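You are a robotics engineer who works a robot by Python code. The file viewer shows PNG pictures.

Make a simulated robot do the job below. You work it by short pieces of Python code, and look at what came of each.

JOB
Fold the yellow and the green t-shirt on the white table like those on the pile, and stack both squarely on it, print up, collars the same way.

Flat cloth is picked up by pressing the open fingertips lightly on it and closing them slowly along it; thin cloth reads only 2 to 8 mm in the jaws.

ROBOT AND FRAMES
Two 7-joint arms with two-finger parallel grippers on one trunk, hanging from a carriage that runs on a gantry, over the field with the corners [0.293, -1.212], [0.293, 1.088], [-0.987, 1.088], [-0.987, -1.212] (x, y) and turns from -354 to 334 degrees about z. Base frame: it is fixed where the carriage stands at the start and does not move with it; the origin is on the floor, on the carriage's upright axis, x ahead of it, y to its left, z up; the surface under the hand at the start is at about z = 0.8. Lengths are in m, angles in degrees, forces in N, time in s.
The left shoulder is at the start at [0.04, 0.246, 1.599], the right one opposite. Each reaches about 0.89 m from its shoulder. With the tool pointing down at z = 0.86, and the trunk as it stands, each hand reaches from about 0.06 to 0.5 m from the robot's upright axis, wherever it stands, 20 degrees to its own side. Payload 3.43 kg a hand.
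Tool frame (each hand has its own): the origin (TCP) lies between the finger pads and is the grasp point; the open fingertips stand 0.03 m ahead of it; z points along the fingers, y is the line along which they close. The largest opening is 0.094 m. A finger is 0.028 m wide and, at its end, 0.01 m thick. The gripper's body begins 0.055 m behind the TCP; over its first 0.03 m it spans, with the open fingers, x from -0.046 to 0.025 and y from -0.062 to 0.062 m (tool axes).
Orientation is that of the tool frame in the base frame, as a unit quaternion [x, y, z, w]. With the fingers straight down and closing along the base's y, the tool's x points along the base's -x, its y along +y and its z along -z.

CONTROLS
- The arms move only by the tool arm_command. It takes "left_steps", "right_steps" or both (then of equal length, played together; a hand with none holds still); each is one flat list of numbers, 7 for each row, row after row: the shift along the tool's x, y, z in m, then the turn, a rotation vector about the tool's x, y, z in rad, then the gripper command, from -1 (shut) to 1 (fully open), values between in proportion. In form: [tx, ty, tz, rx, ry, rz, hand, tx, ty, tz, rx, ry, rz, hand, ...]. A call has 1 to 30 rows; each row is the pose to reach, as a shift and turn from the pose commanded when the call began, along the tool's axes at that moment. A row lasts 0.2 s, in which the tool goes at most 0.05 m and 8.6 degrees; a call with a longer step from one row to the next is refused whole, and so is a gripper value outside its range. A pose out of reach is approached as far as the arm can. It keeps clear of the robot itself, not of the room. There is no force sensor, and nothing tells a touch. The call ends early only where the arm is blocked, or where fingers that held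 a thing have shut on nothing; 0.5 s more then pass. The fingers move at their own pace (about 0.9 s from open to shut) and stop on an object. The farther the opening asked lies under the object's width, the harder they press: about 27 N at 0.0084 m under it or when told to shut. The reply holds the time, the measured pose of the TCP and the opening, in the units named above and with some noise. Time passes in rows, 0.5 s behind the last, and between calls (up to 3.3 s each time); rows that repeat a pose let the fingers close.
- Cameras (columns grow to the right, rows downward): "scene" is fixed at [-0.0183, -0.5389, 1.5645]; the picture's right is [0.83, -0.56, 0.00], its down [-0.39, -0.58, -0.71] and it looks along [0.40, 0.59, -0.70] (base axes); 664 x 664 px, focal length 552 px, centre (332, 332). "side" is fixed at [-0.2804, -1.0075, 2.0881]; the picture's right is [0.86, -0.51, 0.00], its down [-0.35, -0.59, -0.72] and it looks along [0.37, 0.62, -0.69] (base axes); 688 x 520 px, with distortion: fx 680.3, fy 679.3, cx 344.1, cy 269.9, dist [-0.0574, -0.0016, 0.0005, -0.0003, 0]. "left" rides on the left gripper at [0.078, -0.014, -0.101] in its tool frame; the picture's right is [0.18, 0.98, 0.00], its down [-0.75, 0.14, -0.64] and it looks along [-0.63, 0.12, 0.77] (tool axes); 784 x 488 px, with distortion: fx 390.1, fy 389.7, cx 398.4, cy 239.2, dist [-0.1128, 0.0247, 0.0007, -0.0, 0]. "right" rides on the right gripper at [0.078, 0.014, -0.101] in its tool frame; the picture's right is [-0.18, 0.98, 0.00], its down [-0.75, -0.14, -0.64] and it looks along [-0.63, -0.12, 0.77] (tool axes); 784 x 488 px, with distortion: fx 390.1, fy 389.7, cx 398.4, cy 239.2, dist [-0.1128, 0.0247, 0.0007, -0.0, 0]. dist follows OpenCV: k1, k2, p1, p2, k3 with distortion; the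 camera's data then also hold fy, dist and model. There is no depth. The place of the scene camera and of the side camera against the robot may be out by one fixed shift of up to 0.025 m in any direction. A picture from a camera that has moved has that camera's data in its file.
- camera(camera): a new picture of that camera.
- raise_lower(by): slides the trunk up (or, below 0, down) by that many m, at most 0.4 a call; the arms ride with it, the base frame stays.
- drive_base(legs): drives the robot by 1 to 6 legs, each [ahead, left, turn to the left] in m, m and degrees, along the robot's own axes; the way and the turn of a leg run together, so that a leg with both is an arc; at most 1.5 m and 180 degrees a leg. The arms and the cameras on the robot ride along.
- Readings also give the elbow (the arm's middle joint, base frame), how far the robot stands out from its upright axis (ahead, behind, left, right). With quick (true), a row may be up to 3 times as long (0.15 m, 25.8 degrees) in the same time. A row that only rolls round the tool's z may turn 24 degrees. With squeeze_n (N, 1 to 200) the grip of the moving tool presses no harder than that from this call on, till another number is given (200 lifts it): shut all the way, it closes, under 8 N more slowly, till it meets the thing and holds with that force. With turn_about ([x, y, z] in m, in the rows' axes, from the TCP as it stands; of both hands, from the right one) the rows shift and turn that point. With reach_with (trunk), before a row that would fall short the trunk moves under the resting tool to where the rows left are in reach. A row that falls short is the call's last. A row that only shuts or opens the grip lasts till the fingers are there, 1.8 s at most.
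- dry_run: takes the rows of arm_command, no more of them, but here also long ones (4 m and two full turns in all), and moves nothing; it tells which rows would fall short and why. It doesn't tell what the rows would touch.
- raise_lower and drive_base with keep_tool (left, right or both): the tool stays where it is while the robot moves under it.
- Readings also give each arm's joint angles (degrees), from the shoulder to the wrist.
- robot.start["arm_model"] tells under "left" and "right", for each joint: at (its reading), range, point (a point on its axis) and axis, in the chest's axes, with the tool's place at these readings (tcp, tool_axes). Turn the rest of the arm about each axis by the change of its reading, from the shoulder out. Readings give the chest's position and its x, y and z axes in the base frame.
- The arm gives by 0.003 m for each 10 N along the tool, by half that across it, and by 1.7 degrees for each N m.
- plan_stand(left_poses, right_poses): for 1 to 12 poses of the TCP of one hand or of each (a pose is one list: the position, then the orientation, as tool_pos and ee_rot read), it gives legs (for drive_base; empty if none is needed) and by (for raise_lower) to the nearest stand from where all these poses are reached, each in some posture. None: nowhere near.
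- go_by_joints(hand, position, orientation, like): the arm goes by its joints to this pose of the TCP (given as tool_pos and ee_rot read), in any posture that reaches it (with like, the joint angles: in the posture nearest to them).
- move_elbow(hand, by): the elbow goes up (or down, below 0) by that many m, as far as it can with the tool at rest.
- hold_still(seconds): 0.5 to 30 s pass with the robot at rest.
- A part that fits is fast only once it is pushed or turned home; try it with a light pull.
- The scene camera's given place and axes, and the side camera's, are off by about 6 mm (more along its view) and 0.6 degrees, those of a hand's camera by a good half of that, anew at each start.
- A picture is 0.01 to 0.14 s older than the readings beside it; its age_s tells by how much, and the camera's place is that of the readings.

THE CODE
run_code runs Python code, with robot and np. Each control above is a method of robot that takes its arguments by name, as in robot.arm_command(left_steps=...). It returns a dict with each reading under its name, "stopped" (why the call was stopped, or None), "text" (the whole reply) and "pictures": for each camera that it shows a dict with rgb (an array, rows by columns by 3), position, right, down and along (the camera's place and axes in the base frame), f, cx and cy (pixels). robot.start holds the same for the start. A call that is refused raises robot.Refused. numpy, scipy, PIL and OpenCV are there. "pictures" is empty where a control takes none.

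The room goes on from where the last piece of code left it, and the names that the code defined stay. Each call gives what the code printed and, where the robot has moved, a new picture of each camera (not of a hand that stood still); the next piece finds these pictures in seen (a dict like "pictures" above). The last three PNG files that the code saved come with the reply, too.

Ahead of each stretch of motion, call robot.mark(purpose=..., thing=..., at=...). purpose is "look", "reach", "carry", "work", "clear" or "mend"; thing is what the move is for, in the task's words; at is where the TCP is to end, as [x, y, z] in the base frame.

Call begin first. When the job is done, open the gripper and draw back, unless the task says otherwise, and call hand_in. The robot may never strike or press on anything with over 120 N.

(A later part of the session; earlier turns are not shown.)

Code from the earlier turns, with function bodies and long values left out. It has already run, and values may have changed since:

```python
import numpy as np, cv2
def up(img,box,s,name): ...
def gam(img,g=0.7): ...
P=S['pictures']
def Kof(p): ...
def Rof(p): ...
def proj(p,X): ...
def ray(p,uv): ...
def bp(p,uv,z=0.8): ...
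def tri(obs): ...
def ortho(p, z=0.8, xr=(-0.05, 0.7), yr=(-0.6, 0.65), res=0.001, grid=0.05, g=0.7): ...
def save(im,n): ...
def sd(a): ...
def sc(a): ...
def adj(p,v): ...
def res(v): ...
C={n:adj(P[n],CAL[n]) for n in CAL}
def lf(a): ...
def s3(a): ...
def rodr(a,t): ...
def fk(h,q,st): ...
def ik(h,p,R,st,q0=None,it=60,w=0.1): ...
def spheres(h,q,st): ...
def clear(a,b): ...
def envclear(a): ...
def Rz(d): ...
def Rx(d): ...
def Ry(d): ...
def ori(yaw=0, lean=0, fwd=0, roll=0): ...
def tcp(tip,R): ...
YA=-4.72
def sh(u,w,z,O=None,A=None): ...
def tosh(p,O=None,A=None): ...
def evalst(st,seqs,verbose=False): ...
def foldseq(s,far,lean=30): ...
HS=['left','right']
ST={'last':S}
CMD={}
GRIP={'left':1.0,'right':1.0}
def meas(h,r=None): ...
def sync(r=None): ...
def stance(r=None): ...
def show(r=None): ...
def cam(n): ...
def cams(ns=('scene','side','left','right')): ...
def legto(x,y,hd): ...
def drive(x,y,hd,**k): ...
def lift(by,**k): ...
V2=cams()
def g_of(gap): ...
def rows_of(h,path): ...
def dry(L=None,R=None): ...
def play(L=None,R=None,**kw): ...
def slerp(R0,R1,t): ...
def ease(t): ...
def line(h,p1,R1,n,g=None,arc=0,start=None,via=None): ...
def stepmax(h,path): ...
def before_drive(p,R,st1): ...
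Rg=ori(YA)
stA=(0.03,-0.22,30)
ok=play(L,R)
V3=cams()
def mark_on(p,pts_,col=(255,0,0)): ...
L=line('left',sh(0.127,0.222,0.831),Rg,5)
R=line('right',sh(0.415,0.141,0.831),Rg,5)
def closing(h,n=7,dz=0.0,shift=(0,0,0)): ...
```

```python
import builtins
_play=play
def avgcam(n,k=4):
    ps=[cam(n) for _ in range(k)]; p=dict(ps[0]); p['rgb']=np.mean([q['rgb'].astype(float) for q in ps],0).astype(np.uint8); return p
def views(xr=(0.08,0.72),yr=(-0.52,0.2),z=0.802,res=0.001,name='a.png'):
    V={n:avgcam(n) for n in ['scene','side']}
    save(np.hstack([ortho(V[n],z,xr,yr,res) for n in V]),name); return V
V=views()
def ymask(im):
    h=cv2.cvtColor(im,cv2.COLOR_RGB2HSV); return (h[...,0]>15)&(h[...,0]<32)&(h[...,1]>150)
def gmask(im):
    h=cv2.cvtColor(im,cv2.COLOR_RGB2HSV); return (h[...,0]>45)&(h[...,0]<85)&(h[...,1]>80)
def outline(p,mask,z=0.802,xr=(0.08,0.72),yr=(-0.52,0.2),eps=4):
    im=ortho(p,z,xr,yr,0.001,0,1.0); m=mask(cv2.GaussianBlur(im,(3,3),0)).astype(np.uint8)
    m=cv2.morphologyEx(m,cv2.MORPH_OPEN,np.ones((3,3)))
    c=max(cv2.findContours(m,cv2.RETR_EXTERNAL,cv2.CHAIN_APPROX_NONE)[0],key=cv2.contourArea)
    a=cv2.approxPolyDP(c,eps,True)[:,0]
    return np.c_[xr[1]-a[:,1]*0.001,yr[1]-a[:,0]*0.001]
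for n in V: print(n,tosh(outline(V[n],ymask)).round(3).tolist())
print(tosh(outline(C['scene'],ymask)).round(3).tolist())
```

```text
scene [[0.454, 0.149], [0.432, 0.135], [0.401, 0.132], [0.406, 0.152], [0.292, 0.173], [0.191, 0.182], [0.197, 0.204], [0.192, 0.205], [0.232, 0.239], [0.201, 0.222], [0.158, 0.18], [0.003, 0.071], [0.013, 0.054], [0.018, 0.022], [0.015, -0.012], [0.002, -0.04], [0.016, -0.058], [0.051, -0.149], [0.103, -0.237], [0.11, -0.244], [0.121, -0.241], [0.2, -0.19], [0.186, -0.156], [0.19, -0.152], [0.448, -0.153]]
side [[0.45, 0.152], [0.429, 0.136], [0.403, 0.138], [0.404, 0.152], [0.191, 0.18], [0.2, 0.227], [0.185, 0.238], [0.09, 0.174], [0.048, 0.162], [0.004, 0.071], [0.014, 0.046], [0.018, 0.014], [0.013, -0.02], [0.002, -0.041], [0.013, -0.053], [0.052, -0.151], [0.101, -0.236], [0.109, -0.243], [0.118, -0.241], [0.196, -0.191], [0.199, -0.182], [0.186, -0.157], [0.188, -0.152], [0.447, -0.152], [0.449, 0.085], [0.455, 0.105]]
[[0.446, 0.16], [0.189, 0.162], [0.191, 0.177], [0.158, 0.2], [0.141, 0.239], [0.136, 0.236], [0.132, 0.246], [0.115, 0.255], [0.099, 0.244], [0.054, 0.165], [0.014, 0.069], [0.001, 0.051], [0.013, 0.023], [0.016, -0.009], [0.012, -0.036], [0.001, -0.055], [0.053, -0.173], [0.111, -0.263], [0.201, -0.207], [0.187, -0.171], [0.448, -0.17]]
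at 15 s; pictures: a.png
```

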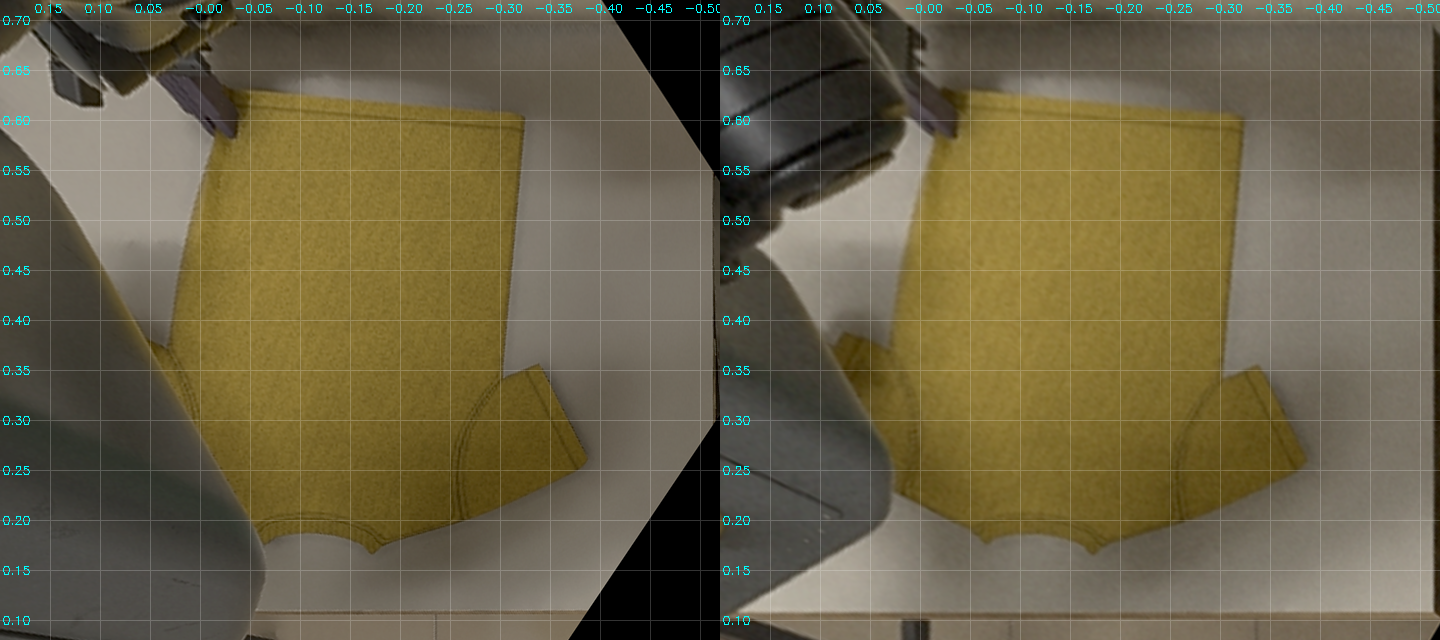

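```python
YO=np.array([0.1705,-0.116])
def tipof(h):
    p,R=CMD[h]; return p+0.03*R[:,2]
def foldpath(h,w1,z1,H,lean,n=14,du=0.0):
    t0=tipof(h); u0,w0=tosh(t0)[0]; R0=CMD[h][1]; R1=Rz(YA)@Rx(lean)@Rz(-YA)@R0; o=[]
    for i in range(1,n+1):
        t=ease(i/n); c=0.5-0.5*np.cos(np.pi*t); c=0.7*c+0.3*t
        R=slerp(R0,R1,t)
        o.append((tcp(sh(u0+du*c,w0+(w1-w0)*c,t0[2]+(z1-t0[2])*c+H*np.sin(np.pi*t)),R),R,-1.0))
    return o
for ln in [40,30]:
    L=foldpath('left',-0.015,0.816,0.085,ln); R=foldpath('right',0.062,0.816,0.026,ln)
    print(ln,stepmax('left',L),stepmax('right',R),dry(L,R))
```

```text
40 (np.float64(0.03), np.float64(3.7)) (np.float64(0.01), np.float64(3.7)) left hand would fall short: row 9, 10, 11, 12, 13, 14 (row 9: the arm would meet the other arm; short by 0.011 m and 1.0 degrees; the last pose is in reach with the trunk moved by -0.05 m; with reach_with the robot looks for a place from which the rows are in reach)
30 (np.float64(0.03), np.float64(2.7)) (np.float64(0.01), np.float64(2.7)) left hand would fall short: row 10, 11, 12, 13, 14 (row 10: the arm would meet the other arm; short by 0.013 m and 1.0 degrees; another posture of the arm reaches the last pose; with reach_with the robot looks for a place from which the rows are in reach)
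at 15 s; pictures: scene, side
```

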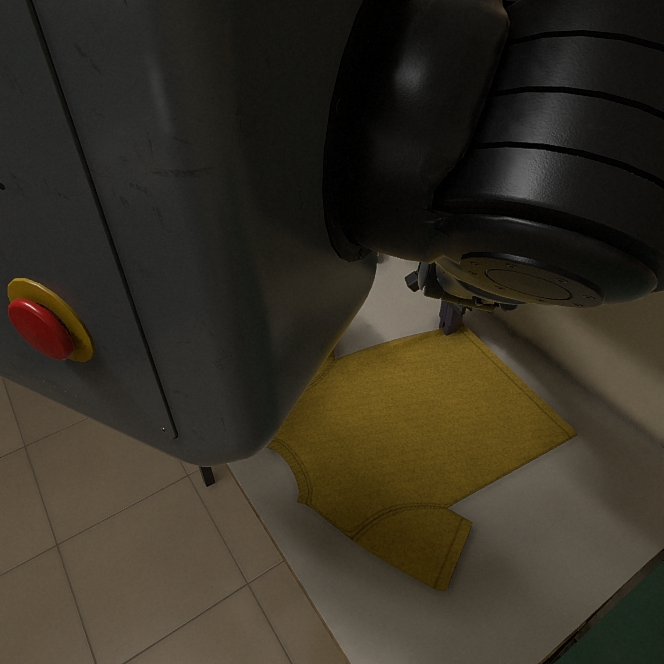

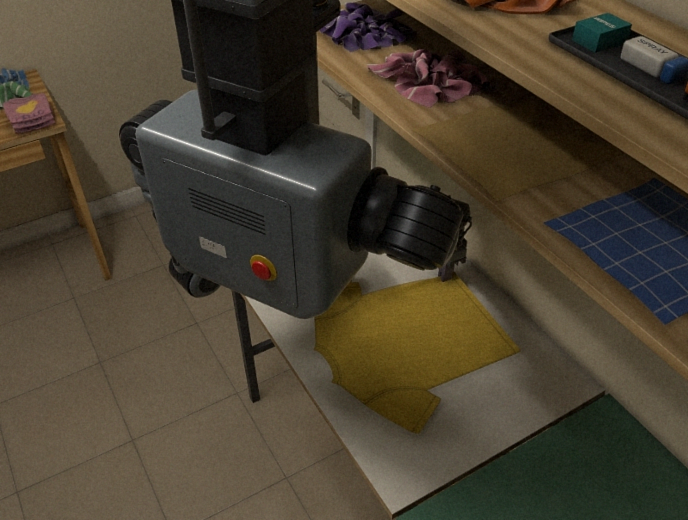

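```python
L=foldpath('left',-0.015,0.816,0.085,30); print('alone',dry(L,None))
for lnL,lnR in [(30,50),(20,40),(15,40),(10,40),(0,40)]:
    L=foldpath('left',-0.015,0.816,0.085,lnL); R=foldpath('right',0.062,0.816,0.026,lnR)
    print(lnL,lnR,dry(L,R))
def simpath(L,R,st=None,w=0.0,every=2):
    st=stance() if st is None else st
    qs={h:np.radians(ST['last'][h+'_joint angles']) for h in HS}
    n=max(len(L or []),len(R or []))
    for k in range(n):
        sp={};txt=''
        for h,pa in (('left',L),('right',R)):
            e=0
            if pa: qs[h],e=ik(h,pa[min(k,len(pa)-1)][0],pa[min(k,len(pa)-1)][1],st,qs[h],it=10,w=w)
            sp[h]=spheres(h,qs[h],st); txt+=' %s q%s e%.3f elb%s env%.3f'%(h[0],np.degrees(qs[h]).round().astype(int).tolist(),e,sp[h][5,:3].round(2).tolist(),envclear(sp[h]))
        if k%every==0 or k==n-1: print(k+1,txt,'clr %.3f'%clear(sp['left'],sp['right']))
simpath(foldpath('left',-0.015,0.816,0.085,30),foldpath('right',0.062,0.816,0.026,40))
```

```text
alone every row is in reach
30 50 left hand would fall short: row 10, 11, 12 (row 10: the arm would meet the other arm; short by 0.004 m and 0.0 degrees; another posture of the arm reaches the last pose; with reach_with the robot looks for a place from which the rows are in reach)
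20 40 left hand would fall short: row 12 (row 12: the arm would meet the other arm; short by 0.019 m and 1.0 degrees; another posture of the arm reaches the last pose; with reach_with the robot looks for a place from which the rows are in reach)
15 40 every row is in reach
10 40 every row is in reach
0 40 every row is in reach
1  l q[0, 3, -21, 87, -18, -84, 4] e0.000 elb[-0.04, 0.04, 1.1] env0.278 r q[36, -11, -5, 32, 11, -67, 34] e0.000 elb[0.35, -0.24, 1.18] env0.031 clr 0.141
3  l q[-1, 6, -28, 93, -15, -89, 9] e0.000 elb[-0.05, 0.04, 1.1] env0.248 r q[29, -9, -3, 45, 5, -71, 37] e0.000 elb[0.32, -0.27, 1.16] env0.042 clr 0.138
5  l q[2, 10, -40, 99, -11, -96, 17] e0.000 elb[-0.05, 0.06, 1.1] env0.218 r q[23, -9, 3, 56, -4, -72, 39] e0.000 elb[0.3, -0.29, 1.14] env0.053 clr 0.128
7  l q[8, 11, -56, 100, -8, -101, 28] e0.000 elb[-0.02, 0.08, 1.1] env0.207 r q[18, -9, 11, 64, -17, -71, 43] e0.000 elb[0.28, -0.3, 1.13] env0.059 clr 0.088
9  l q[14, 7, -70, 94, -5, -104, 39] e0.000 elb[0.02, 0.07, 1.11] env0.224 r q[16, -9, 19, 66, -33, -66, 49] e0.000 elb[0.27, -0.31, 1.12] env0.061 clr 0.044
11  l q[18, 1, -80, 84, -4, -103, 46] e0.000 elb[0.05, 0.05, 1.11] env0.259 r q[15, -6, 22, 63, -45, -58, 56] e0.000 elb[0.28, -0.33, 1.12] env0.063 clr 0.025
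13  l q[19, -4, -85, 73, -4, -100, 50] e0.000 elb[0.06, 0.03, 1.12] env0.287 r q[15, -2, 21, 59, -50, -50, 60] e0.000 elb[0.29, -0.35, 1.11] env0.061 clr 0.036
14  l q[19, -5, -87, 70, -4, -99, 52] e0.000 elb[0.07, 0.02, 1.12] env0.284 r q[15, 0, 19, 57, -52, -46, 61] e0.000 elb[0.29, -0.36, 1.12] env0.059 clr 0.045
at 15 s; pictures: scene, side
```

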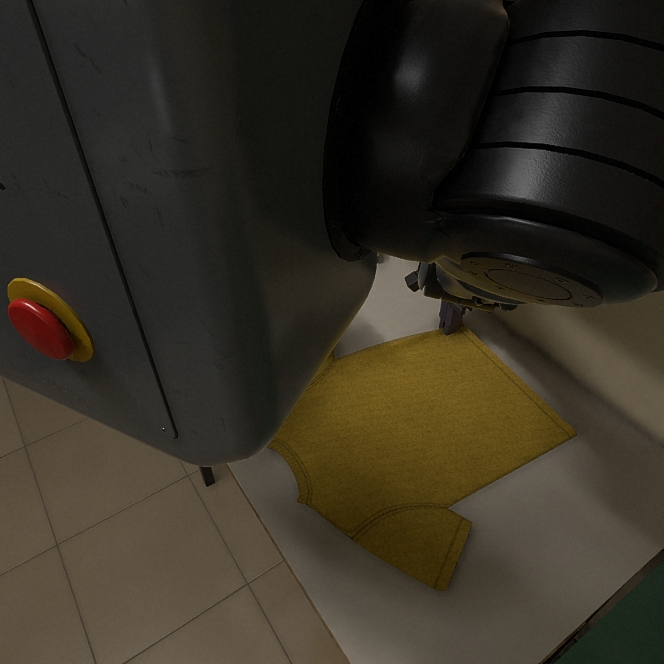

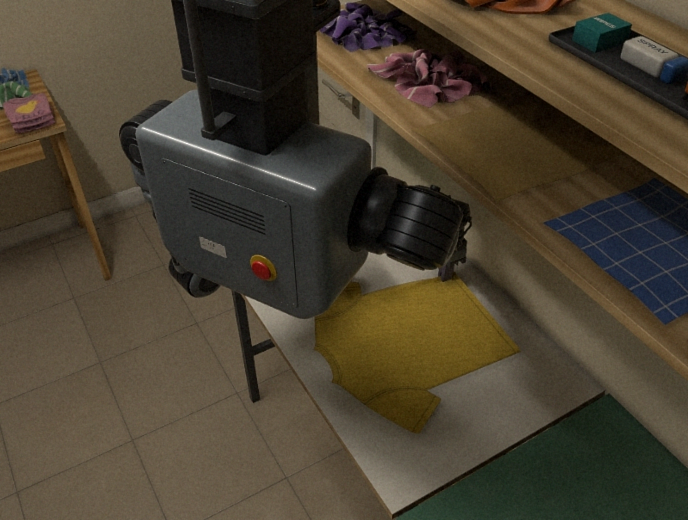

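```python
def foldpath(h,w1,z1,H,lean,n=14,du=0.0,fwd=0,ex=1.0):
    t0=tipof(h); u0,w0=tosh(t0)[0]; R0=CMD[h][1]; o=[]
    for i in range(1,n+1):
        t=ease(i/n); c=0.5-0.5*np.cos(np.pi*t); c=0.7*c+0.3*t
        R=Rz(YA)@Ry(-fwd*t)@Rx(lean*t**ex)@Rz(-YA)@R0
        o.append((tcp(sh(u0+du*c,w0+(w1-w0)*c,t0[2]+(z1-t0[2])*c+H*np.sin(np.pi*t)),R),R,-1.0))
    return o
for lnL,fw,ex in [(30,15,2),(30,10,2),(35,20,1.8),(25,15,2)]:
    L=foldpath('left',-0.015,0.817,0.085,lnL,fwd=fw,ex=ex); R=foldpath('right',0.062,0.816,0.026,42,ex=0.9)
    print(lnL,fw,stepmax('left',L),dry(L,R))
```

```text
30 15 (np.float64(0.029), np.float64(3.8)) every row is in reach
30 10 (np.float64(0.029), np.float64(3.7)) every row is in reach
35 20 (np.float64(0.03), np.float64(4.4)) every row is in reach
25 15 (np.float64(0.029), np.float64(3.2)) every row is in reach
at 15 s; pictures: scene, side
```

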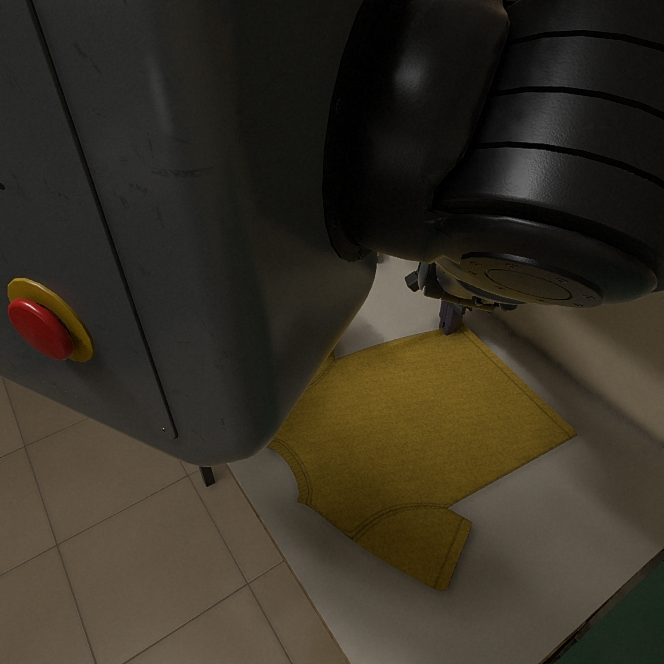

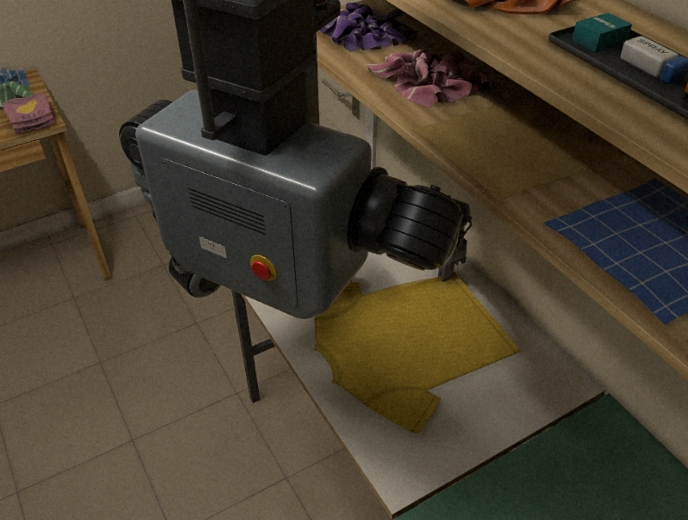

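```python
L=foldpath('left',-0.015,0.817,0.085,30,fwd=12,ex=2); R=foldpath('right',0.062,0.816,0.026,42,ex=0.9)
play(L,R); show()
V=views()
for n in V: print(n,tosh(outline(V[n],ymask)).round(3).tolist())
```

```text
>> ["left joints allow a turn about the tool's z of: [140.0, -130.0]", "right joints allow a turn about the tool's z of: [60.0, -350.0]"]
t 19.0 stopped None stance [ 3.0000e-02 -2.1800e-01  3.0014e+01  1.4340e+00]
  left tcp [ 0.2903 -0.1559  0.8424] err mm [ 1.1  0.  -0. ] z [ 0.22  0.49 -0.85] gap 0.0035 q [24.1, -1.5, -98.3, 75.7, 0.7, -95.6, 62.2] elb [0.077, 0.047, 1.124]
  right tcp [ 0.5878 -0.1089  0.8387] err mm [ 0.3 -0.5  0.4] z [ 0.05  0.67 -0.74] gap 0.0038 q [15.6, -0.9, 22.4, 55.5, -52.9, -45.3, 59.2] elb [0.294, -0.358, 1.116]
scene [[0.393, 0.09], [0.213, 0.09], [0.213, 0.083], [0.206, 0.087], [0.234, 0.044], [0.249, 0.04], [0.249, 0.025], [0.237, 0.006], [0.241, -0.004], [0.236, -0.034], [0.167, -0.076], [0.16, -0.067], [0.156, -0.072], [0.127, -0.075], [0.118, -0.069], [0.118, -0.029], [0.073, -0.042], [0.053, -0.06], [0.037, -0.058], [0.033, -0.037], [0.064, -0.021], [0.072, -0.03], [0.091, -0.021], [0.108, -0.021], [0.123, 0.005], [0.118, 0.011], [0.12, 0.037], [0.079, 0.055], [0.074, 0.089], [0.054, 0.089], [0.003, 0.053], [0.014, 0.031], [0.018, -0.004], [0.013, -0.033], [0.001, -0.056], [0.015, -0.073], [0.053, -0.169], [0.109, -0.261], [0.201, -0.208], [0.188, -0.171], [0.269, -0.169], [0.27, -0.139], [0.255, -0.06], [0.258, -0.043], [0.296, -0.008], [0.358, 0.021], [0.39, 0.063]]
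side [[0.448, -0.166], [0.449, -0.079], [0.441, -0.07], [0.37, -0.066], [0.358, -0.081], [0.345, -0.086], [0.362, -0.072], [0.352, -0.069], [0.357, -0.06], [0.335, -0.074], [0.332, -0.086], [0.337, -0.091], [0.325, -0.091], [0.318, -0.083], [0.312, -0.092], [0.311, -0.086], [0.303, -0.085], [0.285, -0.097], [0.259, -0.092], [0.238, 0.014], [0.231, 0.009], [0.229, 0.017], [0.238, 0.018], [0.245, 0.032], [0.269, 0.053], [0.268, 0.063], [0.282, 0.074], [0.287, 0.072], [0.287, 0.096], [0.28, 0.085], [0.277, 0.09], [0.229, 0.09], [0.225, 0.085], [0.208, 0.098], [0.234, 0.058], [0.221, 0.046], [0.227, 0.04], [0.221, 0.01], [0.203, -0.004], [0.205, -0.009], [0.198, -0.014], [0.197, -0.008], [0.185, -0.018], [0.189, -0.022], [0.163, -0.053], [0.119, -0.053], [0.114, -0.006], [0.078, -0.018], [0.076, -0.027], [0.054, -0.043], [0.042, -0.029], [0.043, -0.018], [0.056, -0.005], [0.069, -0.003], [0.072, -0.012], [0.122, 0.004], [0.123, 0.034], [0.13, 0.033], [0.122, 0.05], [0.127, 0.077], [0.108, 0.082], [0.109, 0.074], [0.097, 0.072], [0.083, 0.089], [0.027, 0.088], [0.003, 0.052], [0.014, 0.027], [0.017, -0.009], [0.012, -0.039], [0.001, -0.058], [0.015, -0.075], [0.067, -0.198], [0.1, -0.253], [0.11, -0.261], [0.199, -0.208], [0.188, -0.171], [0.412, -0.171]]
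at 20 s; pictures: scene, right, left, side, a.png
```

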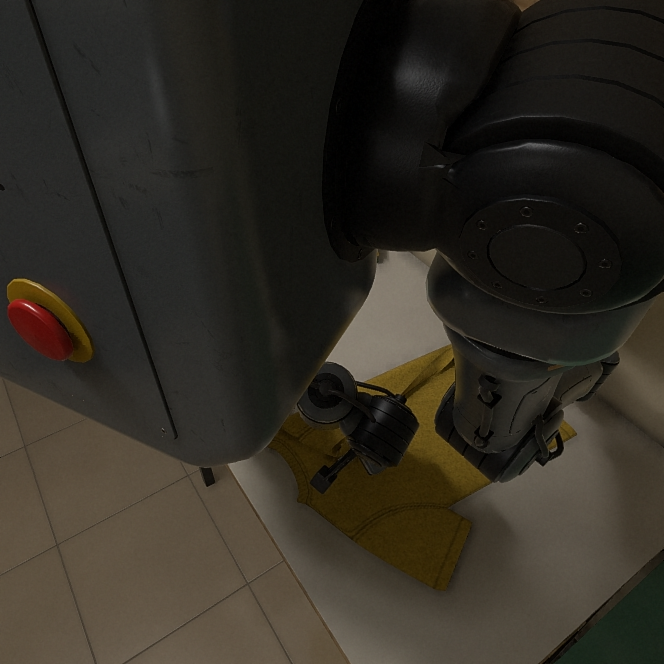

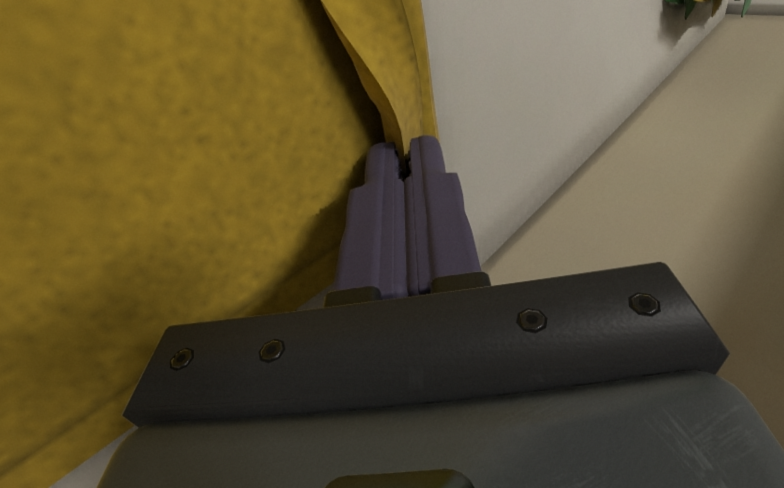

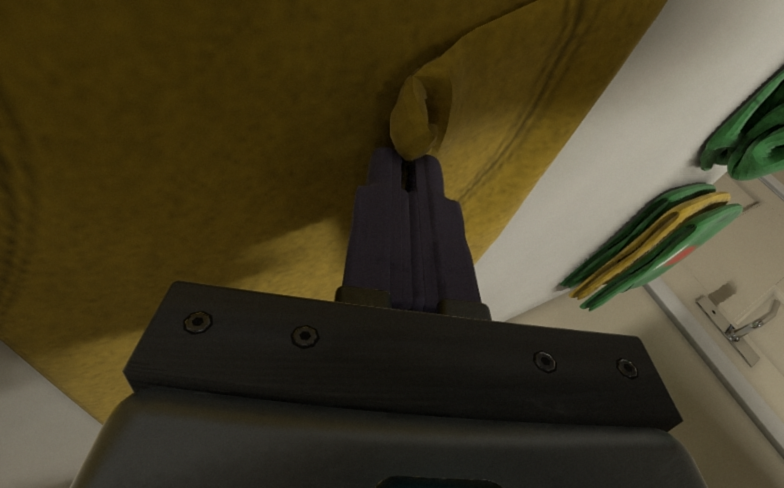

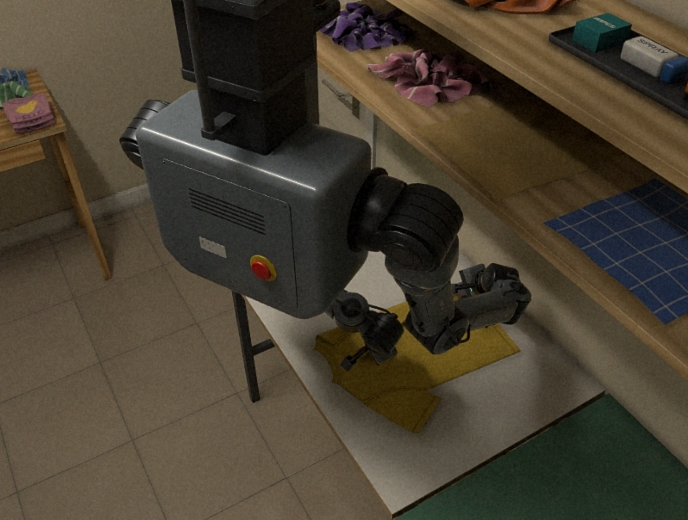

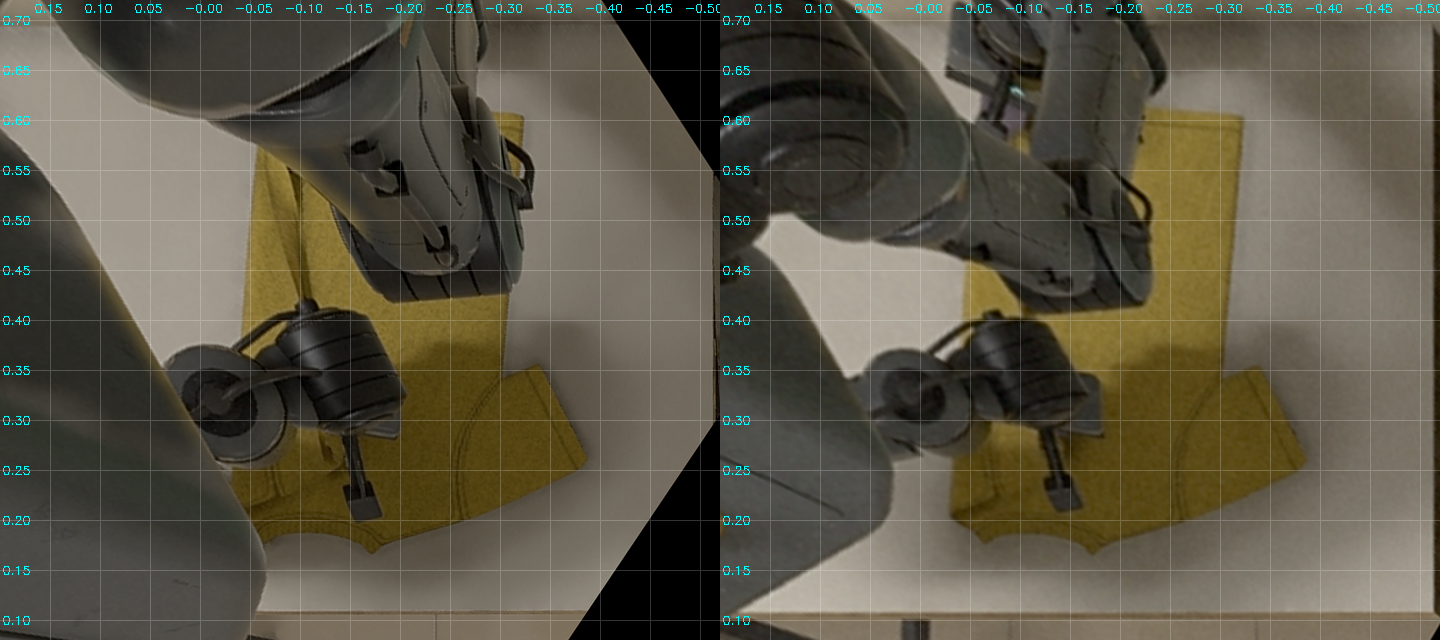

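```python
def release(h,s,gap=0.03,dw=0.045,up_=0.06,R1=None,n2=5):
    # s: side of the fold (+1 left); draw off away from the fold
    p,R=CMD[h]; W=Rz(YA)[:,1]*(-s); g=g_of(gap); o=[]
    o.append((p+[0,0,0.002],R,g)); o.append((p+[0,0,0.006]+W*0.003,R,g)); o.append((p+[0,0,0.008]+W*0.008,R,g))
    o.append((p+[0,0,0.010]+W*dw*0.5,R,g)); o.append((p+[0,0,0.016]+W*dw*0.85,R,g))
    R1=R if R1 is None else R1
    st=o[-1]; t1=p+0.03*R[:,2]+W*dw+[0,0,up_]
    return o+line(h,tcp(t1,R1),R1,n2,g,start=st)
L=release('left',1,dw=0.04,R1=ori(YA,5,10)); R=release('right',1,dw=0.045,R1=ori(YA,22))
print(stepmax('left',L),stepmax('right',R)); d=dry(L,R); print(d)
if d.startswith('every'):
    robot.mark(purpose='clear',thing="yellow t-shirt's left flap",at=list(L[-1][0]))
    play(L,R); show(); V=views()
```

```text
(np.float64(0.015), np.float64(6.4)) (np.float64(0.017), np.float64(5.1))
every row is in reach
  >> ["left joints allow a turn about the tool's z of: [280.0, -210.0]", "right joints allow a turn about the tool's z of: [50.0, -350.0]"]
t 25.5 stopped None stance [ 3.0000e-02 -2.1800e-01  3.0014e+01  1.4340e+00]
  left tcp [ 0.2875 -0.1836  0.9066] err mm [ 0.4 -0.2  0.2] z [ 0.17  0.07 -0.98] gap 0.0297 q [8.4, 6.1, -72.0, 97.4, -6.3, -89.4, 43.4] elb [-0.011, 0.05, 1.099]
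  right tcp [ 0.5844 -0.1443  0.9038] err mm [-0.2  0.1 -0. ] z [ 0.03  0.38 -0.93] gap 0.0301 q [13.8, -2.3, 18.9, 76.0, -61.1, -73.3, 77.5] elb [0.28, -0.354, 1.112]
at 25 s; pictures: scene, right, left, side, a.png
```

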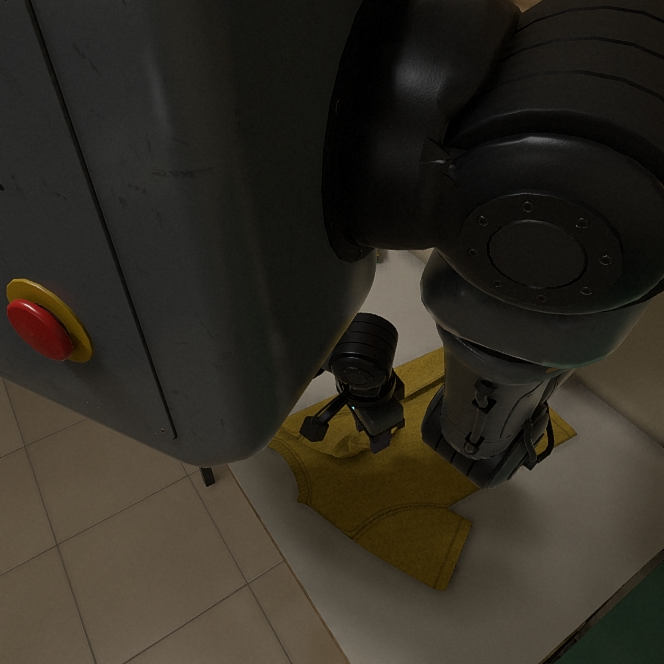

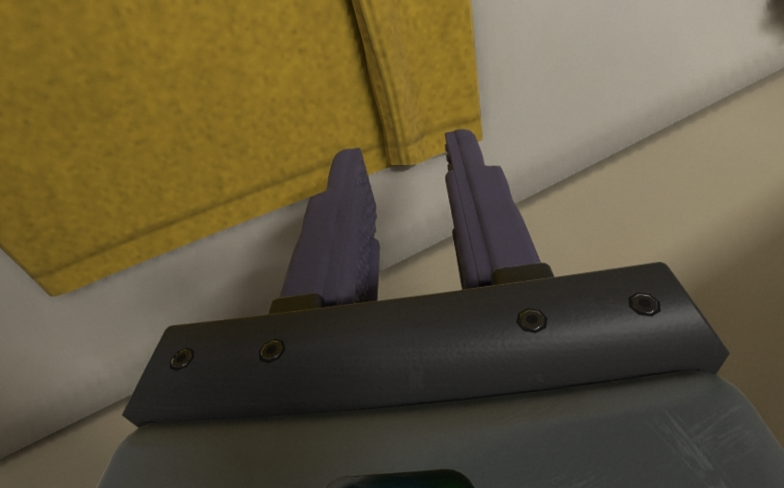

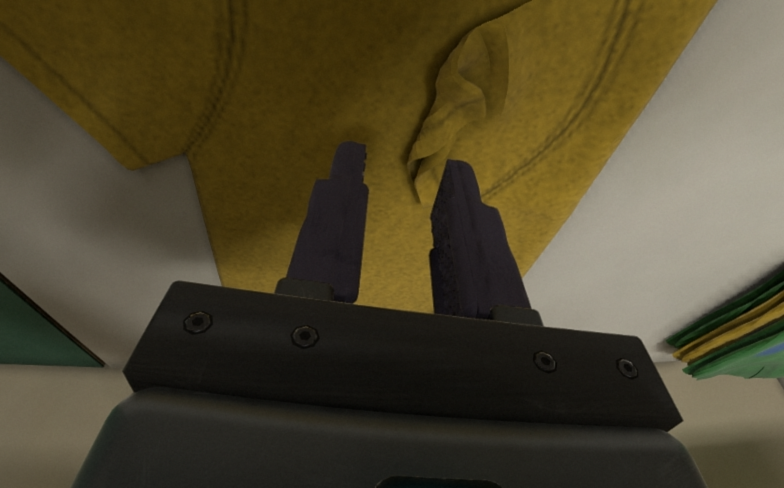

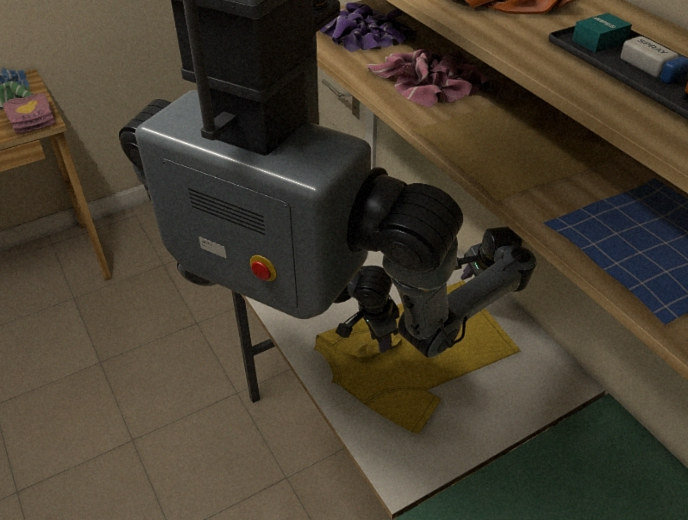

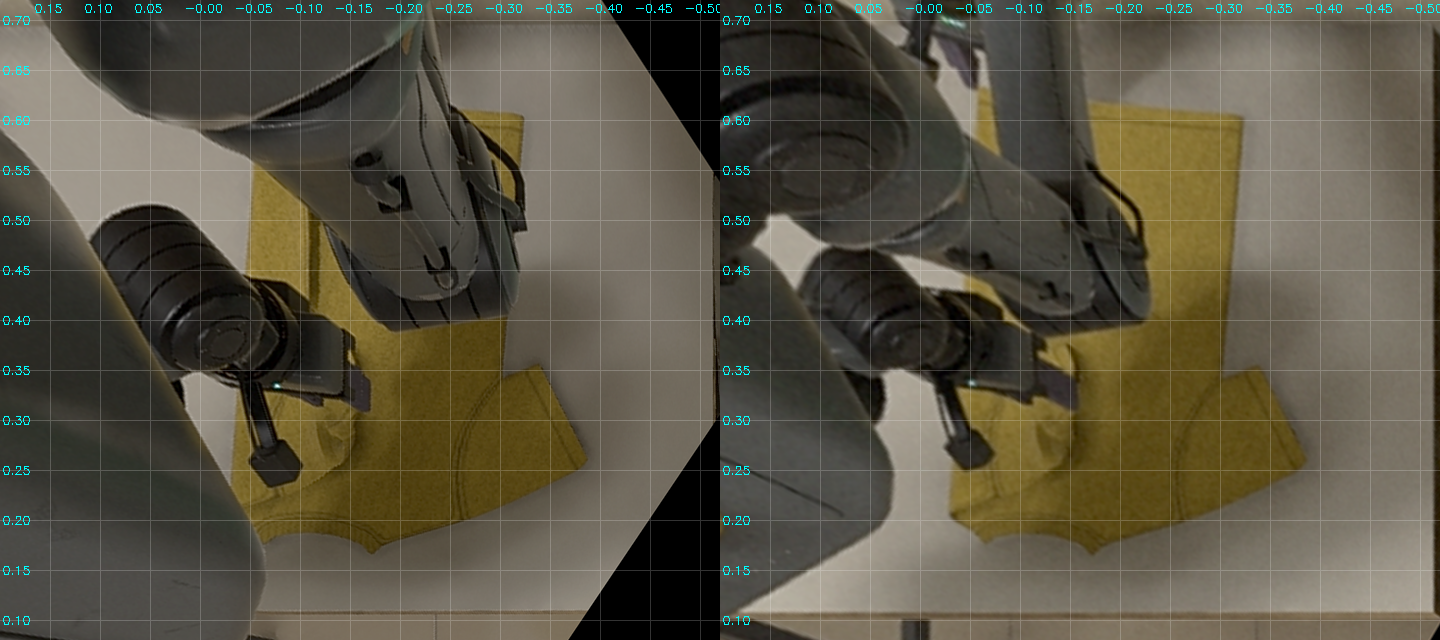

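```python
HL=avgcam('left');HR=avgcam('right')
up(gam(HL['rgb'],0.5),(300,0,620,260),3.5,'a.png')
up(gam(V['scene']['rgb'],0.5),(260,340,460,500),5.5,'b.png')
save(np.hstack([ortho(HL,0.808,(0.2,0.5),(-0.3,0.0),0.0005,g=0.5),ortho(HR,0.806,(0.4,0.7),(-0.3,0.0),0.0005,g=0.5)]),'c.png')
```

```text
at 25 s; pictures: a.png, b.png, c.png
```

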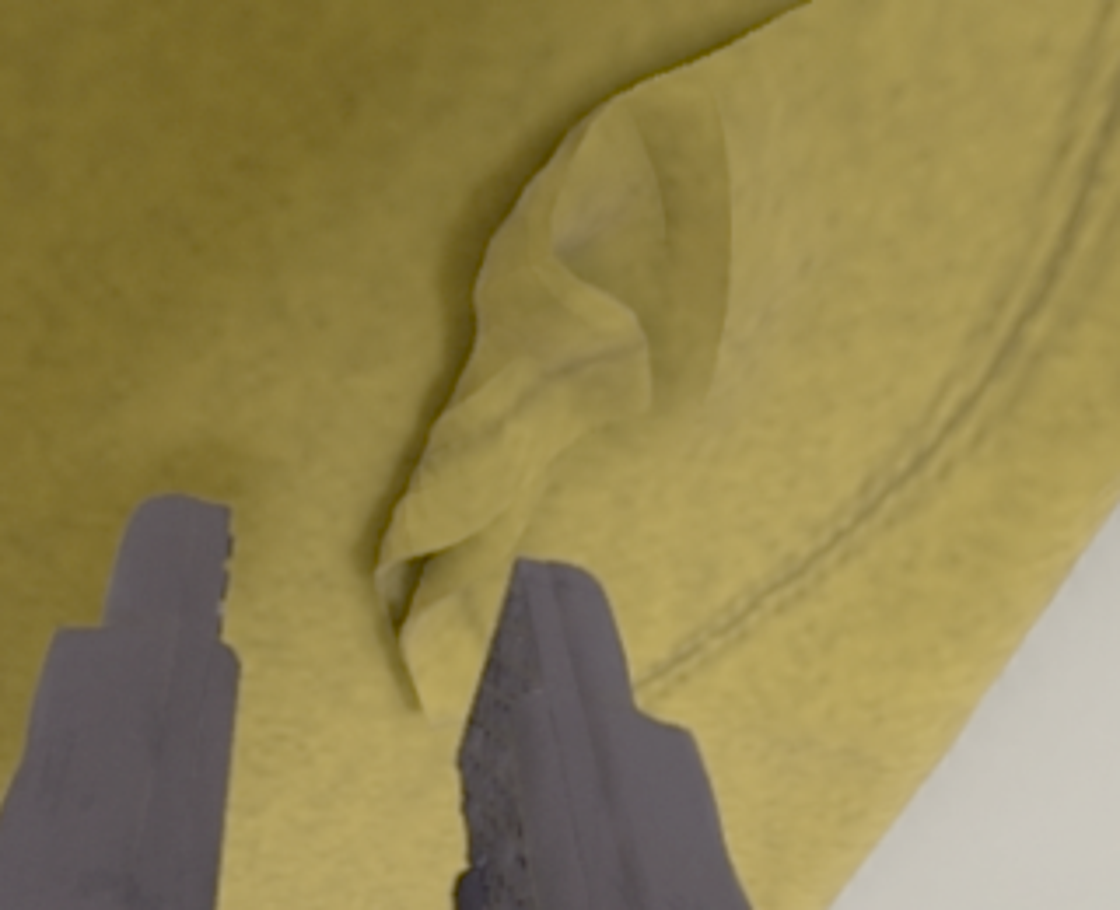

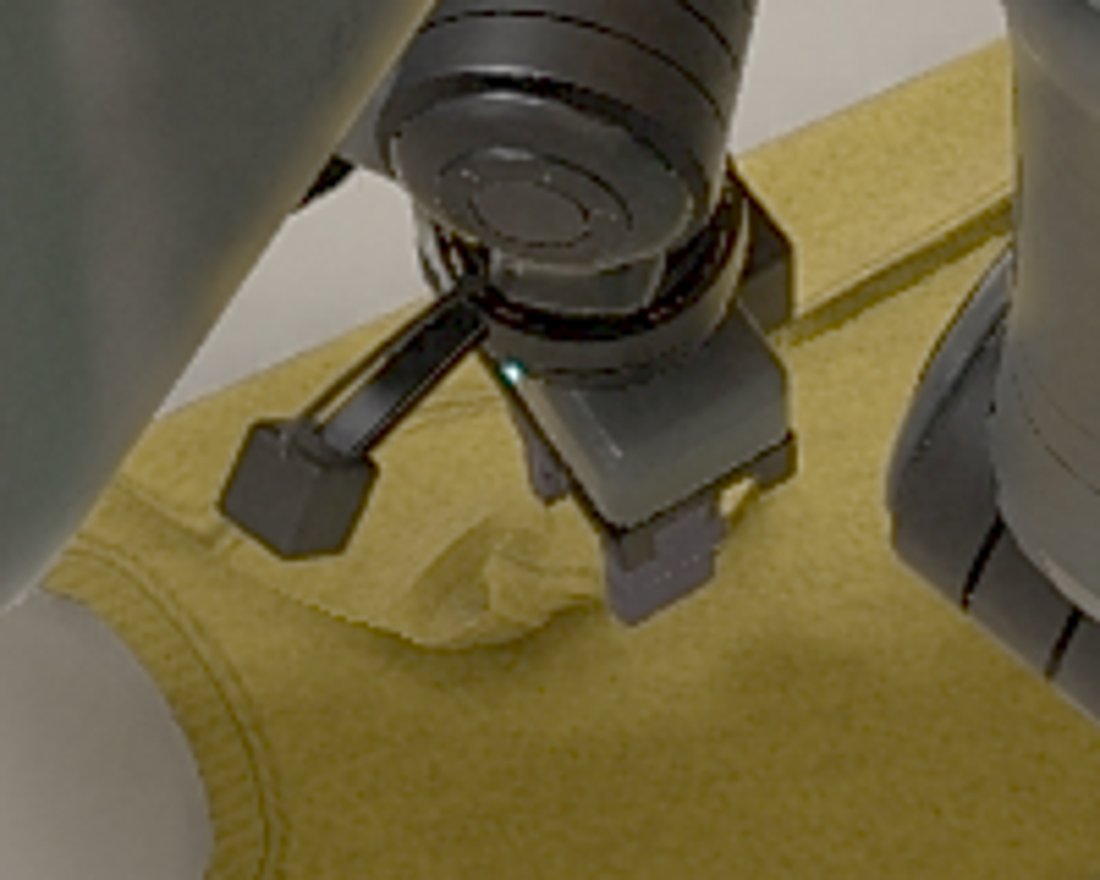

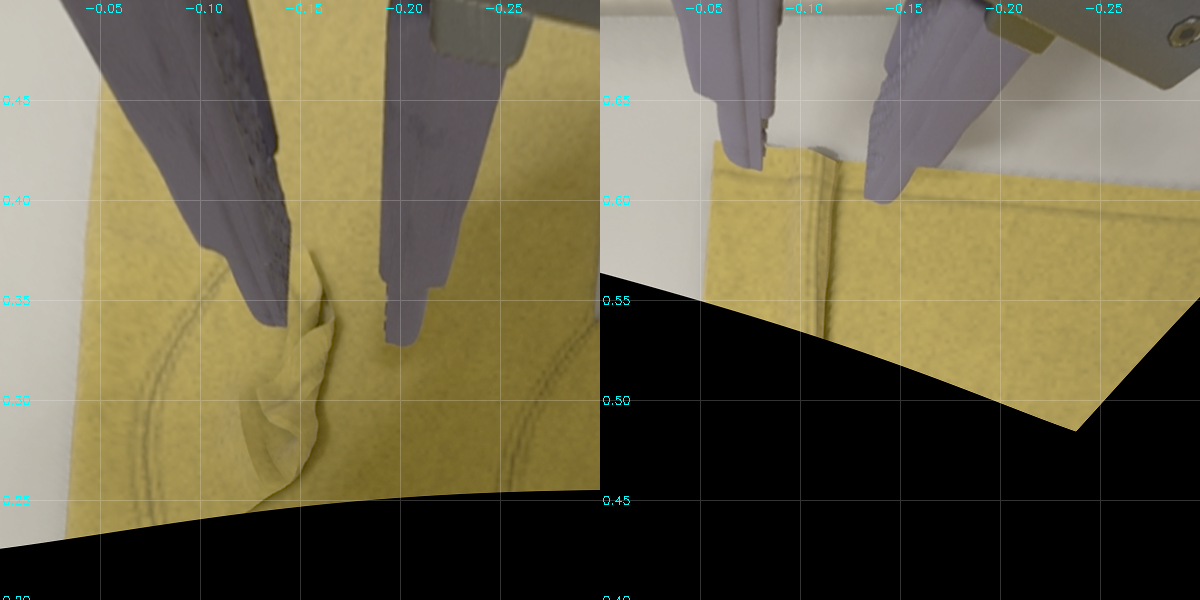

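```python
from scipy.interpolate import CubicSpline, PchipInterpolator
def spline(h,keys,g=None):
    # keys: (rows from the key before, tip position, R, grip or None); smooth path of the fingertips
    p0,R0=CMD[h]; T=[0];X=[p0+0.03*R0[:,2]];Rs=[R0];G=[GRIP[h]]
    for n,t,R,gg in keys:
        T.append(T[-1]+n);X.append(np.array(t,float));Rs.append(Rs[-1] if R is None else R);G.append(G[-1] if gg is None else gg)
    f=PchipInterpolator(T,np.array(X)); o=[]
    for i in range(1,T[-1]+1):
        k=np.searchsorted(T,i); a=(i-T[k-1])/(T[k]-T[k-1]); R=slerp(Rs[k-1],Rs[k],a)
        o.append((tcp(f(i),R),R,G[k]))
    return o
Rw=ori(YA,8,0)
L=spline('left',[(4,(0.296,-0.095,0.835),Rw,g_of(0.02)),(2,(0.296,-0.10,0.8105),Rw,None),(6,(0.287,-0.195,0.8095),Rw,None),(3,(0.285,-0.215,0.87),Rw,None)])
print(stepmax('left',L)); d=dry(L); print(d)
if d.startswith('every'):
    robot.mark(purpose='work',thing="smooth the yellow t-shirt's left sleeve",at=list(L[-1][0]))
    play(L); show(); V=views(); HL=avgcam('left'); save(ortho(HL,0.808,(0.2,0.5),(-0.3,0.0),0.0005,g=0.5),'b.png')
```

```text
(np.float64(0.036), np.float64(2.6))
every row is in reach
  >> ["left joints allow a turn about the tool's z of: [90.0, -140.0]"]
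t 28.8 stopped None stance [ 3.0000e-02 -2.1800e-01  3.0014e+01  1.4340e+00]
  left tcp [ 0.2846 -0.2199  0.9001] err mm [-0.1 -0.7  0.4] z [ 0.02  0.14 -0.99] gap 0.0196 q [7.6, -3.6, -71.7, 87.0, -4.2, -97.4, 40.7] elb [0.014, -0.003, 1.102]
  right tcp [ 0.5846 -0.1445  0.9037] err mm [ 0.  -0.1 -0.1] z [ 0.03  0.38 -0.93] gap 0.0301 q [13.8, -2.3, 18.9, 76.0, -61.1, -73.2, 77.4] elb [0.281, -0.354, 1.112]
at 29 s; pictures: scene, left, side, a.png, b.png
```

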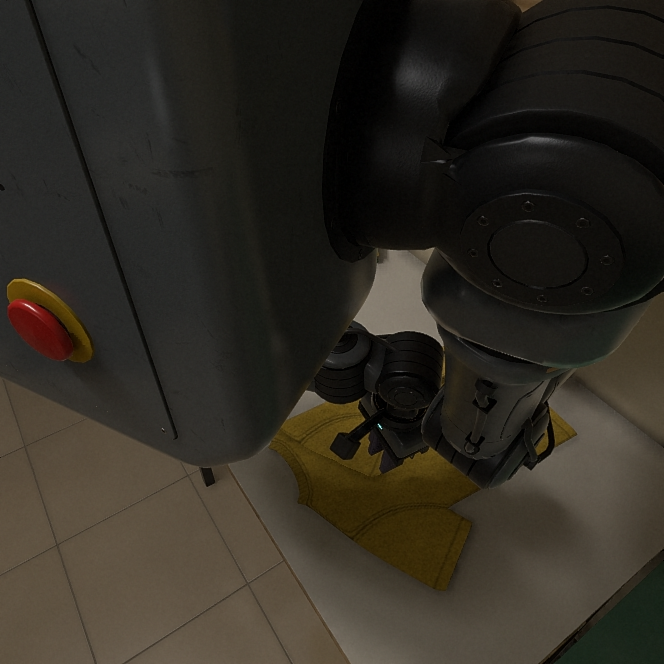

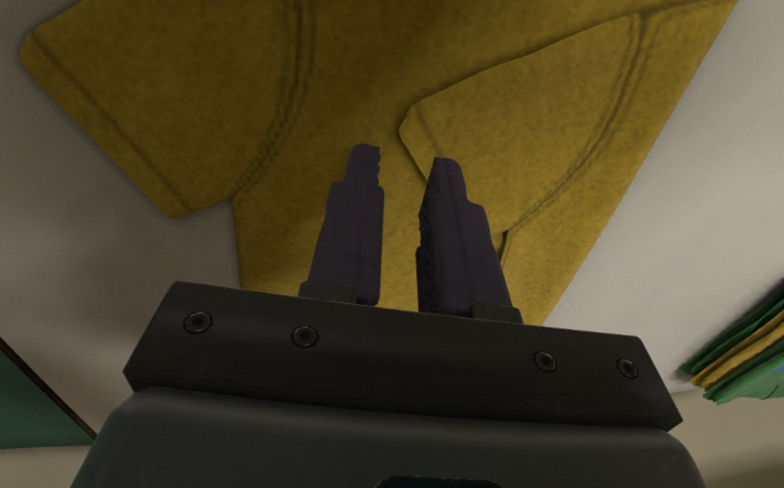

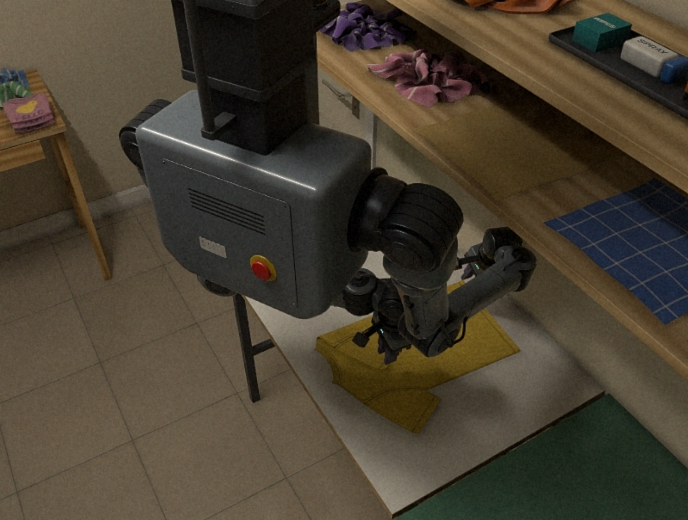

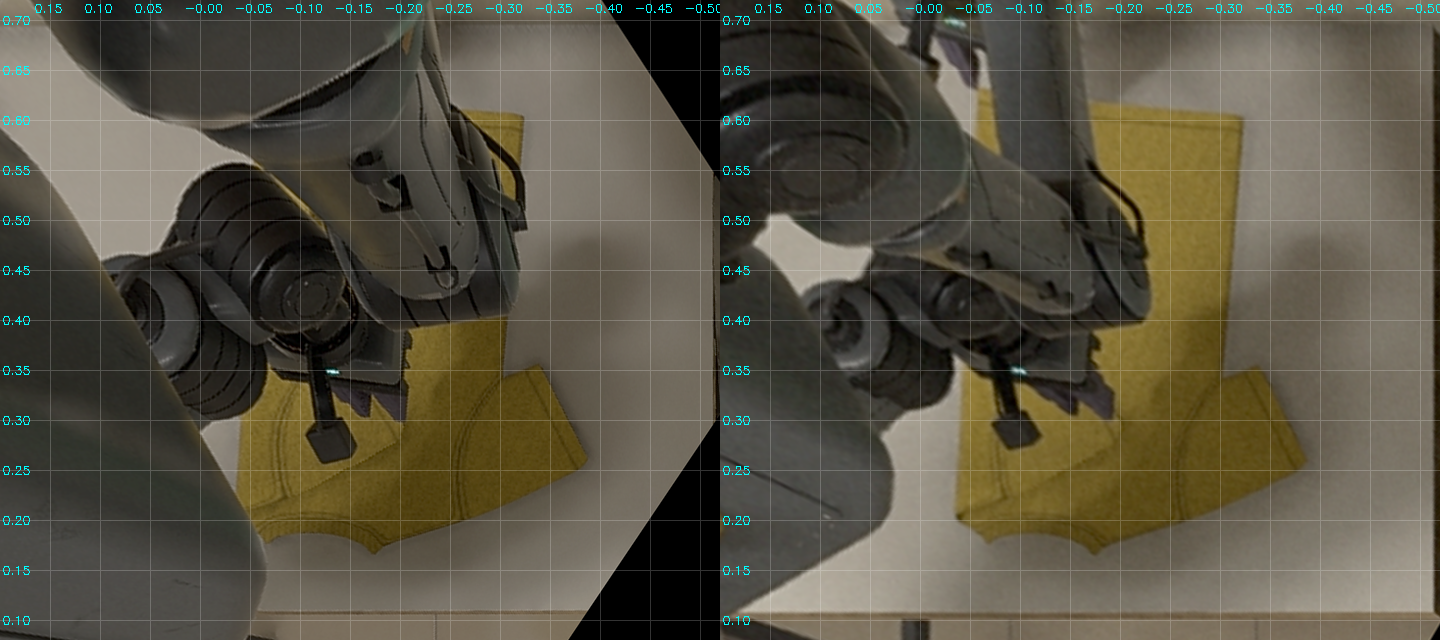

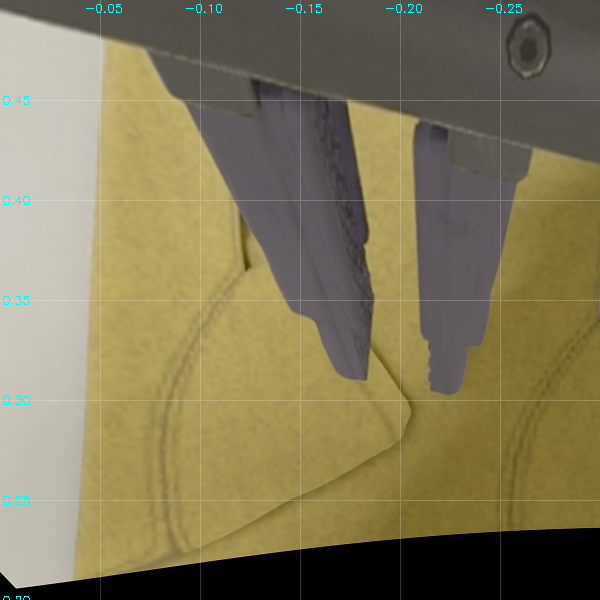

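```python
stB=(0.05,-0.05,-32)
print(evalst(stB+(1.434,),{ 'left':[(tcp(sh(0.415,w,z),ori(YA,l)),ori(YA,l)) for w,z,l in [(-0.141,0.802,0),(-0.095,0.835,-20),(-0.06,0.816,-40),(-0.01,0.81,0)]],'right':[(tcp(sh(0.127,w,z),ori(YA,l,f)),ori(YA,l,f)) for w,z,l,f in [(-0.222,0.802,0,0),(-0.095,0.89,-8,6),(0.015,0.816,-30,12),(0.09,0.812,0,10)]]},True))
pL,RL=before_drive(sh(0.412,-0.141,0.89),Rg,stB); pR,RR=before_drive(sh(0.127,-0.222,0.89),Rg,stB)
print(pL,pR)
L=line('left',pL,RL,13,g_of(0.034),arc=0.02); R=line('right',pR,RR,13,g_of(0.036))
print(stepmax('left',L),stepmax('right',R)); d=dry(L,R); print(d)
simpath(L,R,every=3)
```

```text
0 left [ 39.  -9. -18.  27. -10. -67.  56.] 0.0 elbow [ 0.38 -0.04  1.19]
0 right [ -8.   4. -19.  92.  -9. -83.   1.] 0.0 elbow [-0.07 -0.28  1.09]
   clear 0.142
1 left [ 20.  -2.   0.  61. -42. -65.  68.] 0.0 elbow [0.33 0.05 1.13]
1 right [  1.  14. -53. 108. -12. -95.  38.] 0.0 elbow [-0.06 -0.34  1.1 ]
   clear 0.143
2 left [ 18.  16. -13.  56. -54. -24.  85.] 0.0 elbow [0.37 0.14 1.13]
2 right [ 21.  -5. -94.  72. -18. -98.  78.] 0.0 elbow [ 0.09 -0.29  1.12]
   clear 0.112
3 left [ 18.   2.  -8.  63. -26. -80.  60.] 0.0 elbow [0.33 0.08 1.12]
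3 right [  9.   0. -78.  82.  -3. -77.  54.] 0.0 elbow [ 0.02 -0.29  1.1 ]
   clear 0.049
[0.0000e+00 4.9000e-02 3.0000e-03 1.3633e+01]
[0.48579071 0.1274271  0.89      ] [ 0.39995251 -0.15615323  0.89      ]
(np.float64(0.04), np.float64(6.2)) (np.float64(0.018), np.float64(6.5))
every row is in reach
1  l q[7, -3, -69, 88, -3, -98, 40] e0.000 elb[0.01, 0.0, 1.1] env0.224 r q[13, -2, 18, 77, -63, -74, 77] e0.000 elb[0.28, -0.35, 1.11] env0.065 clr 0.021
4  l q[8, -2, -57, 89, 0, -98, 38] e0.000 elb[0.01, 0.01, 1.1] env0.207 r q[10, -5, 17, 81, -69, -80, 71] e0.000 elb[0.26, -0.35, 1.11] env0.074 clr 0.045
7  l q[11, -4, -40, 83, 4, -96, 36] e0.000 elb[0.04, 0.02, 1.11] env0.203 r q[3, -9, 13, 89, -63, -89, 51] e0.000 elb[0.21, -0.35, 1.1] env0.083 clr 0.011
10  l q[20, -8, -26, 68, 7, -89, 36] e0.000 elb[0.09, 0.03, 1.13] env0.177 r q[-4, -6, 2, 96, -53, -92, 34] e0.000 elb[0.18, -0.38, 1.1] env0.083 clr 0.075
13  l q[30, -10, -16, 51, 4, -82, 42] e0.000 elb[0.14, 0.05, 1.16] env0.139 r q[-8, -1, -8, 100, -45, -93, 25] e0.000 elb[0.17, -0.41, 1.09] env0.083 clr 0.139
at 29 s; pictures: scene, side
```

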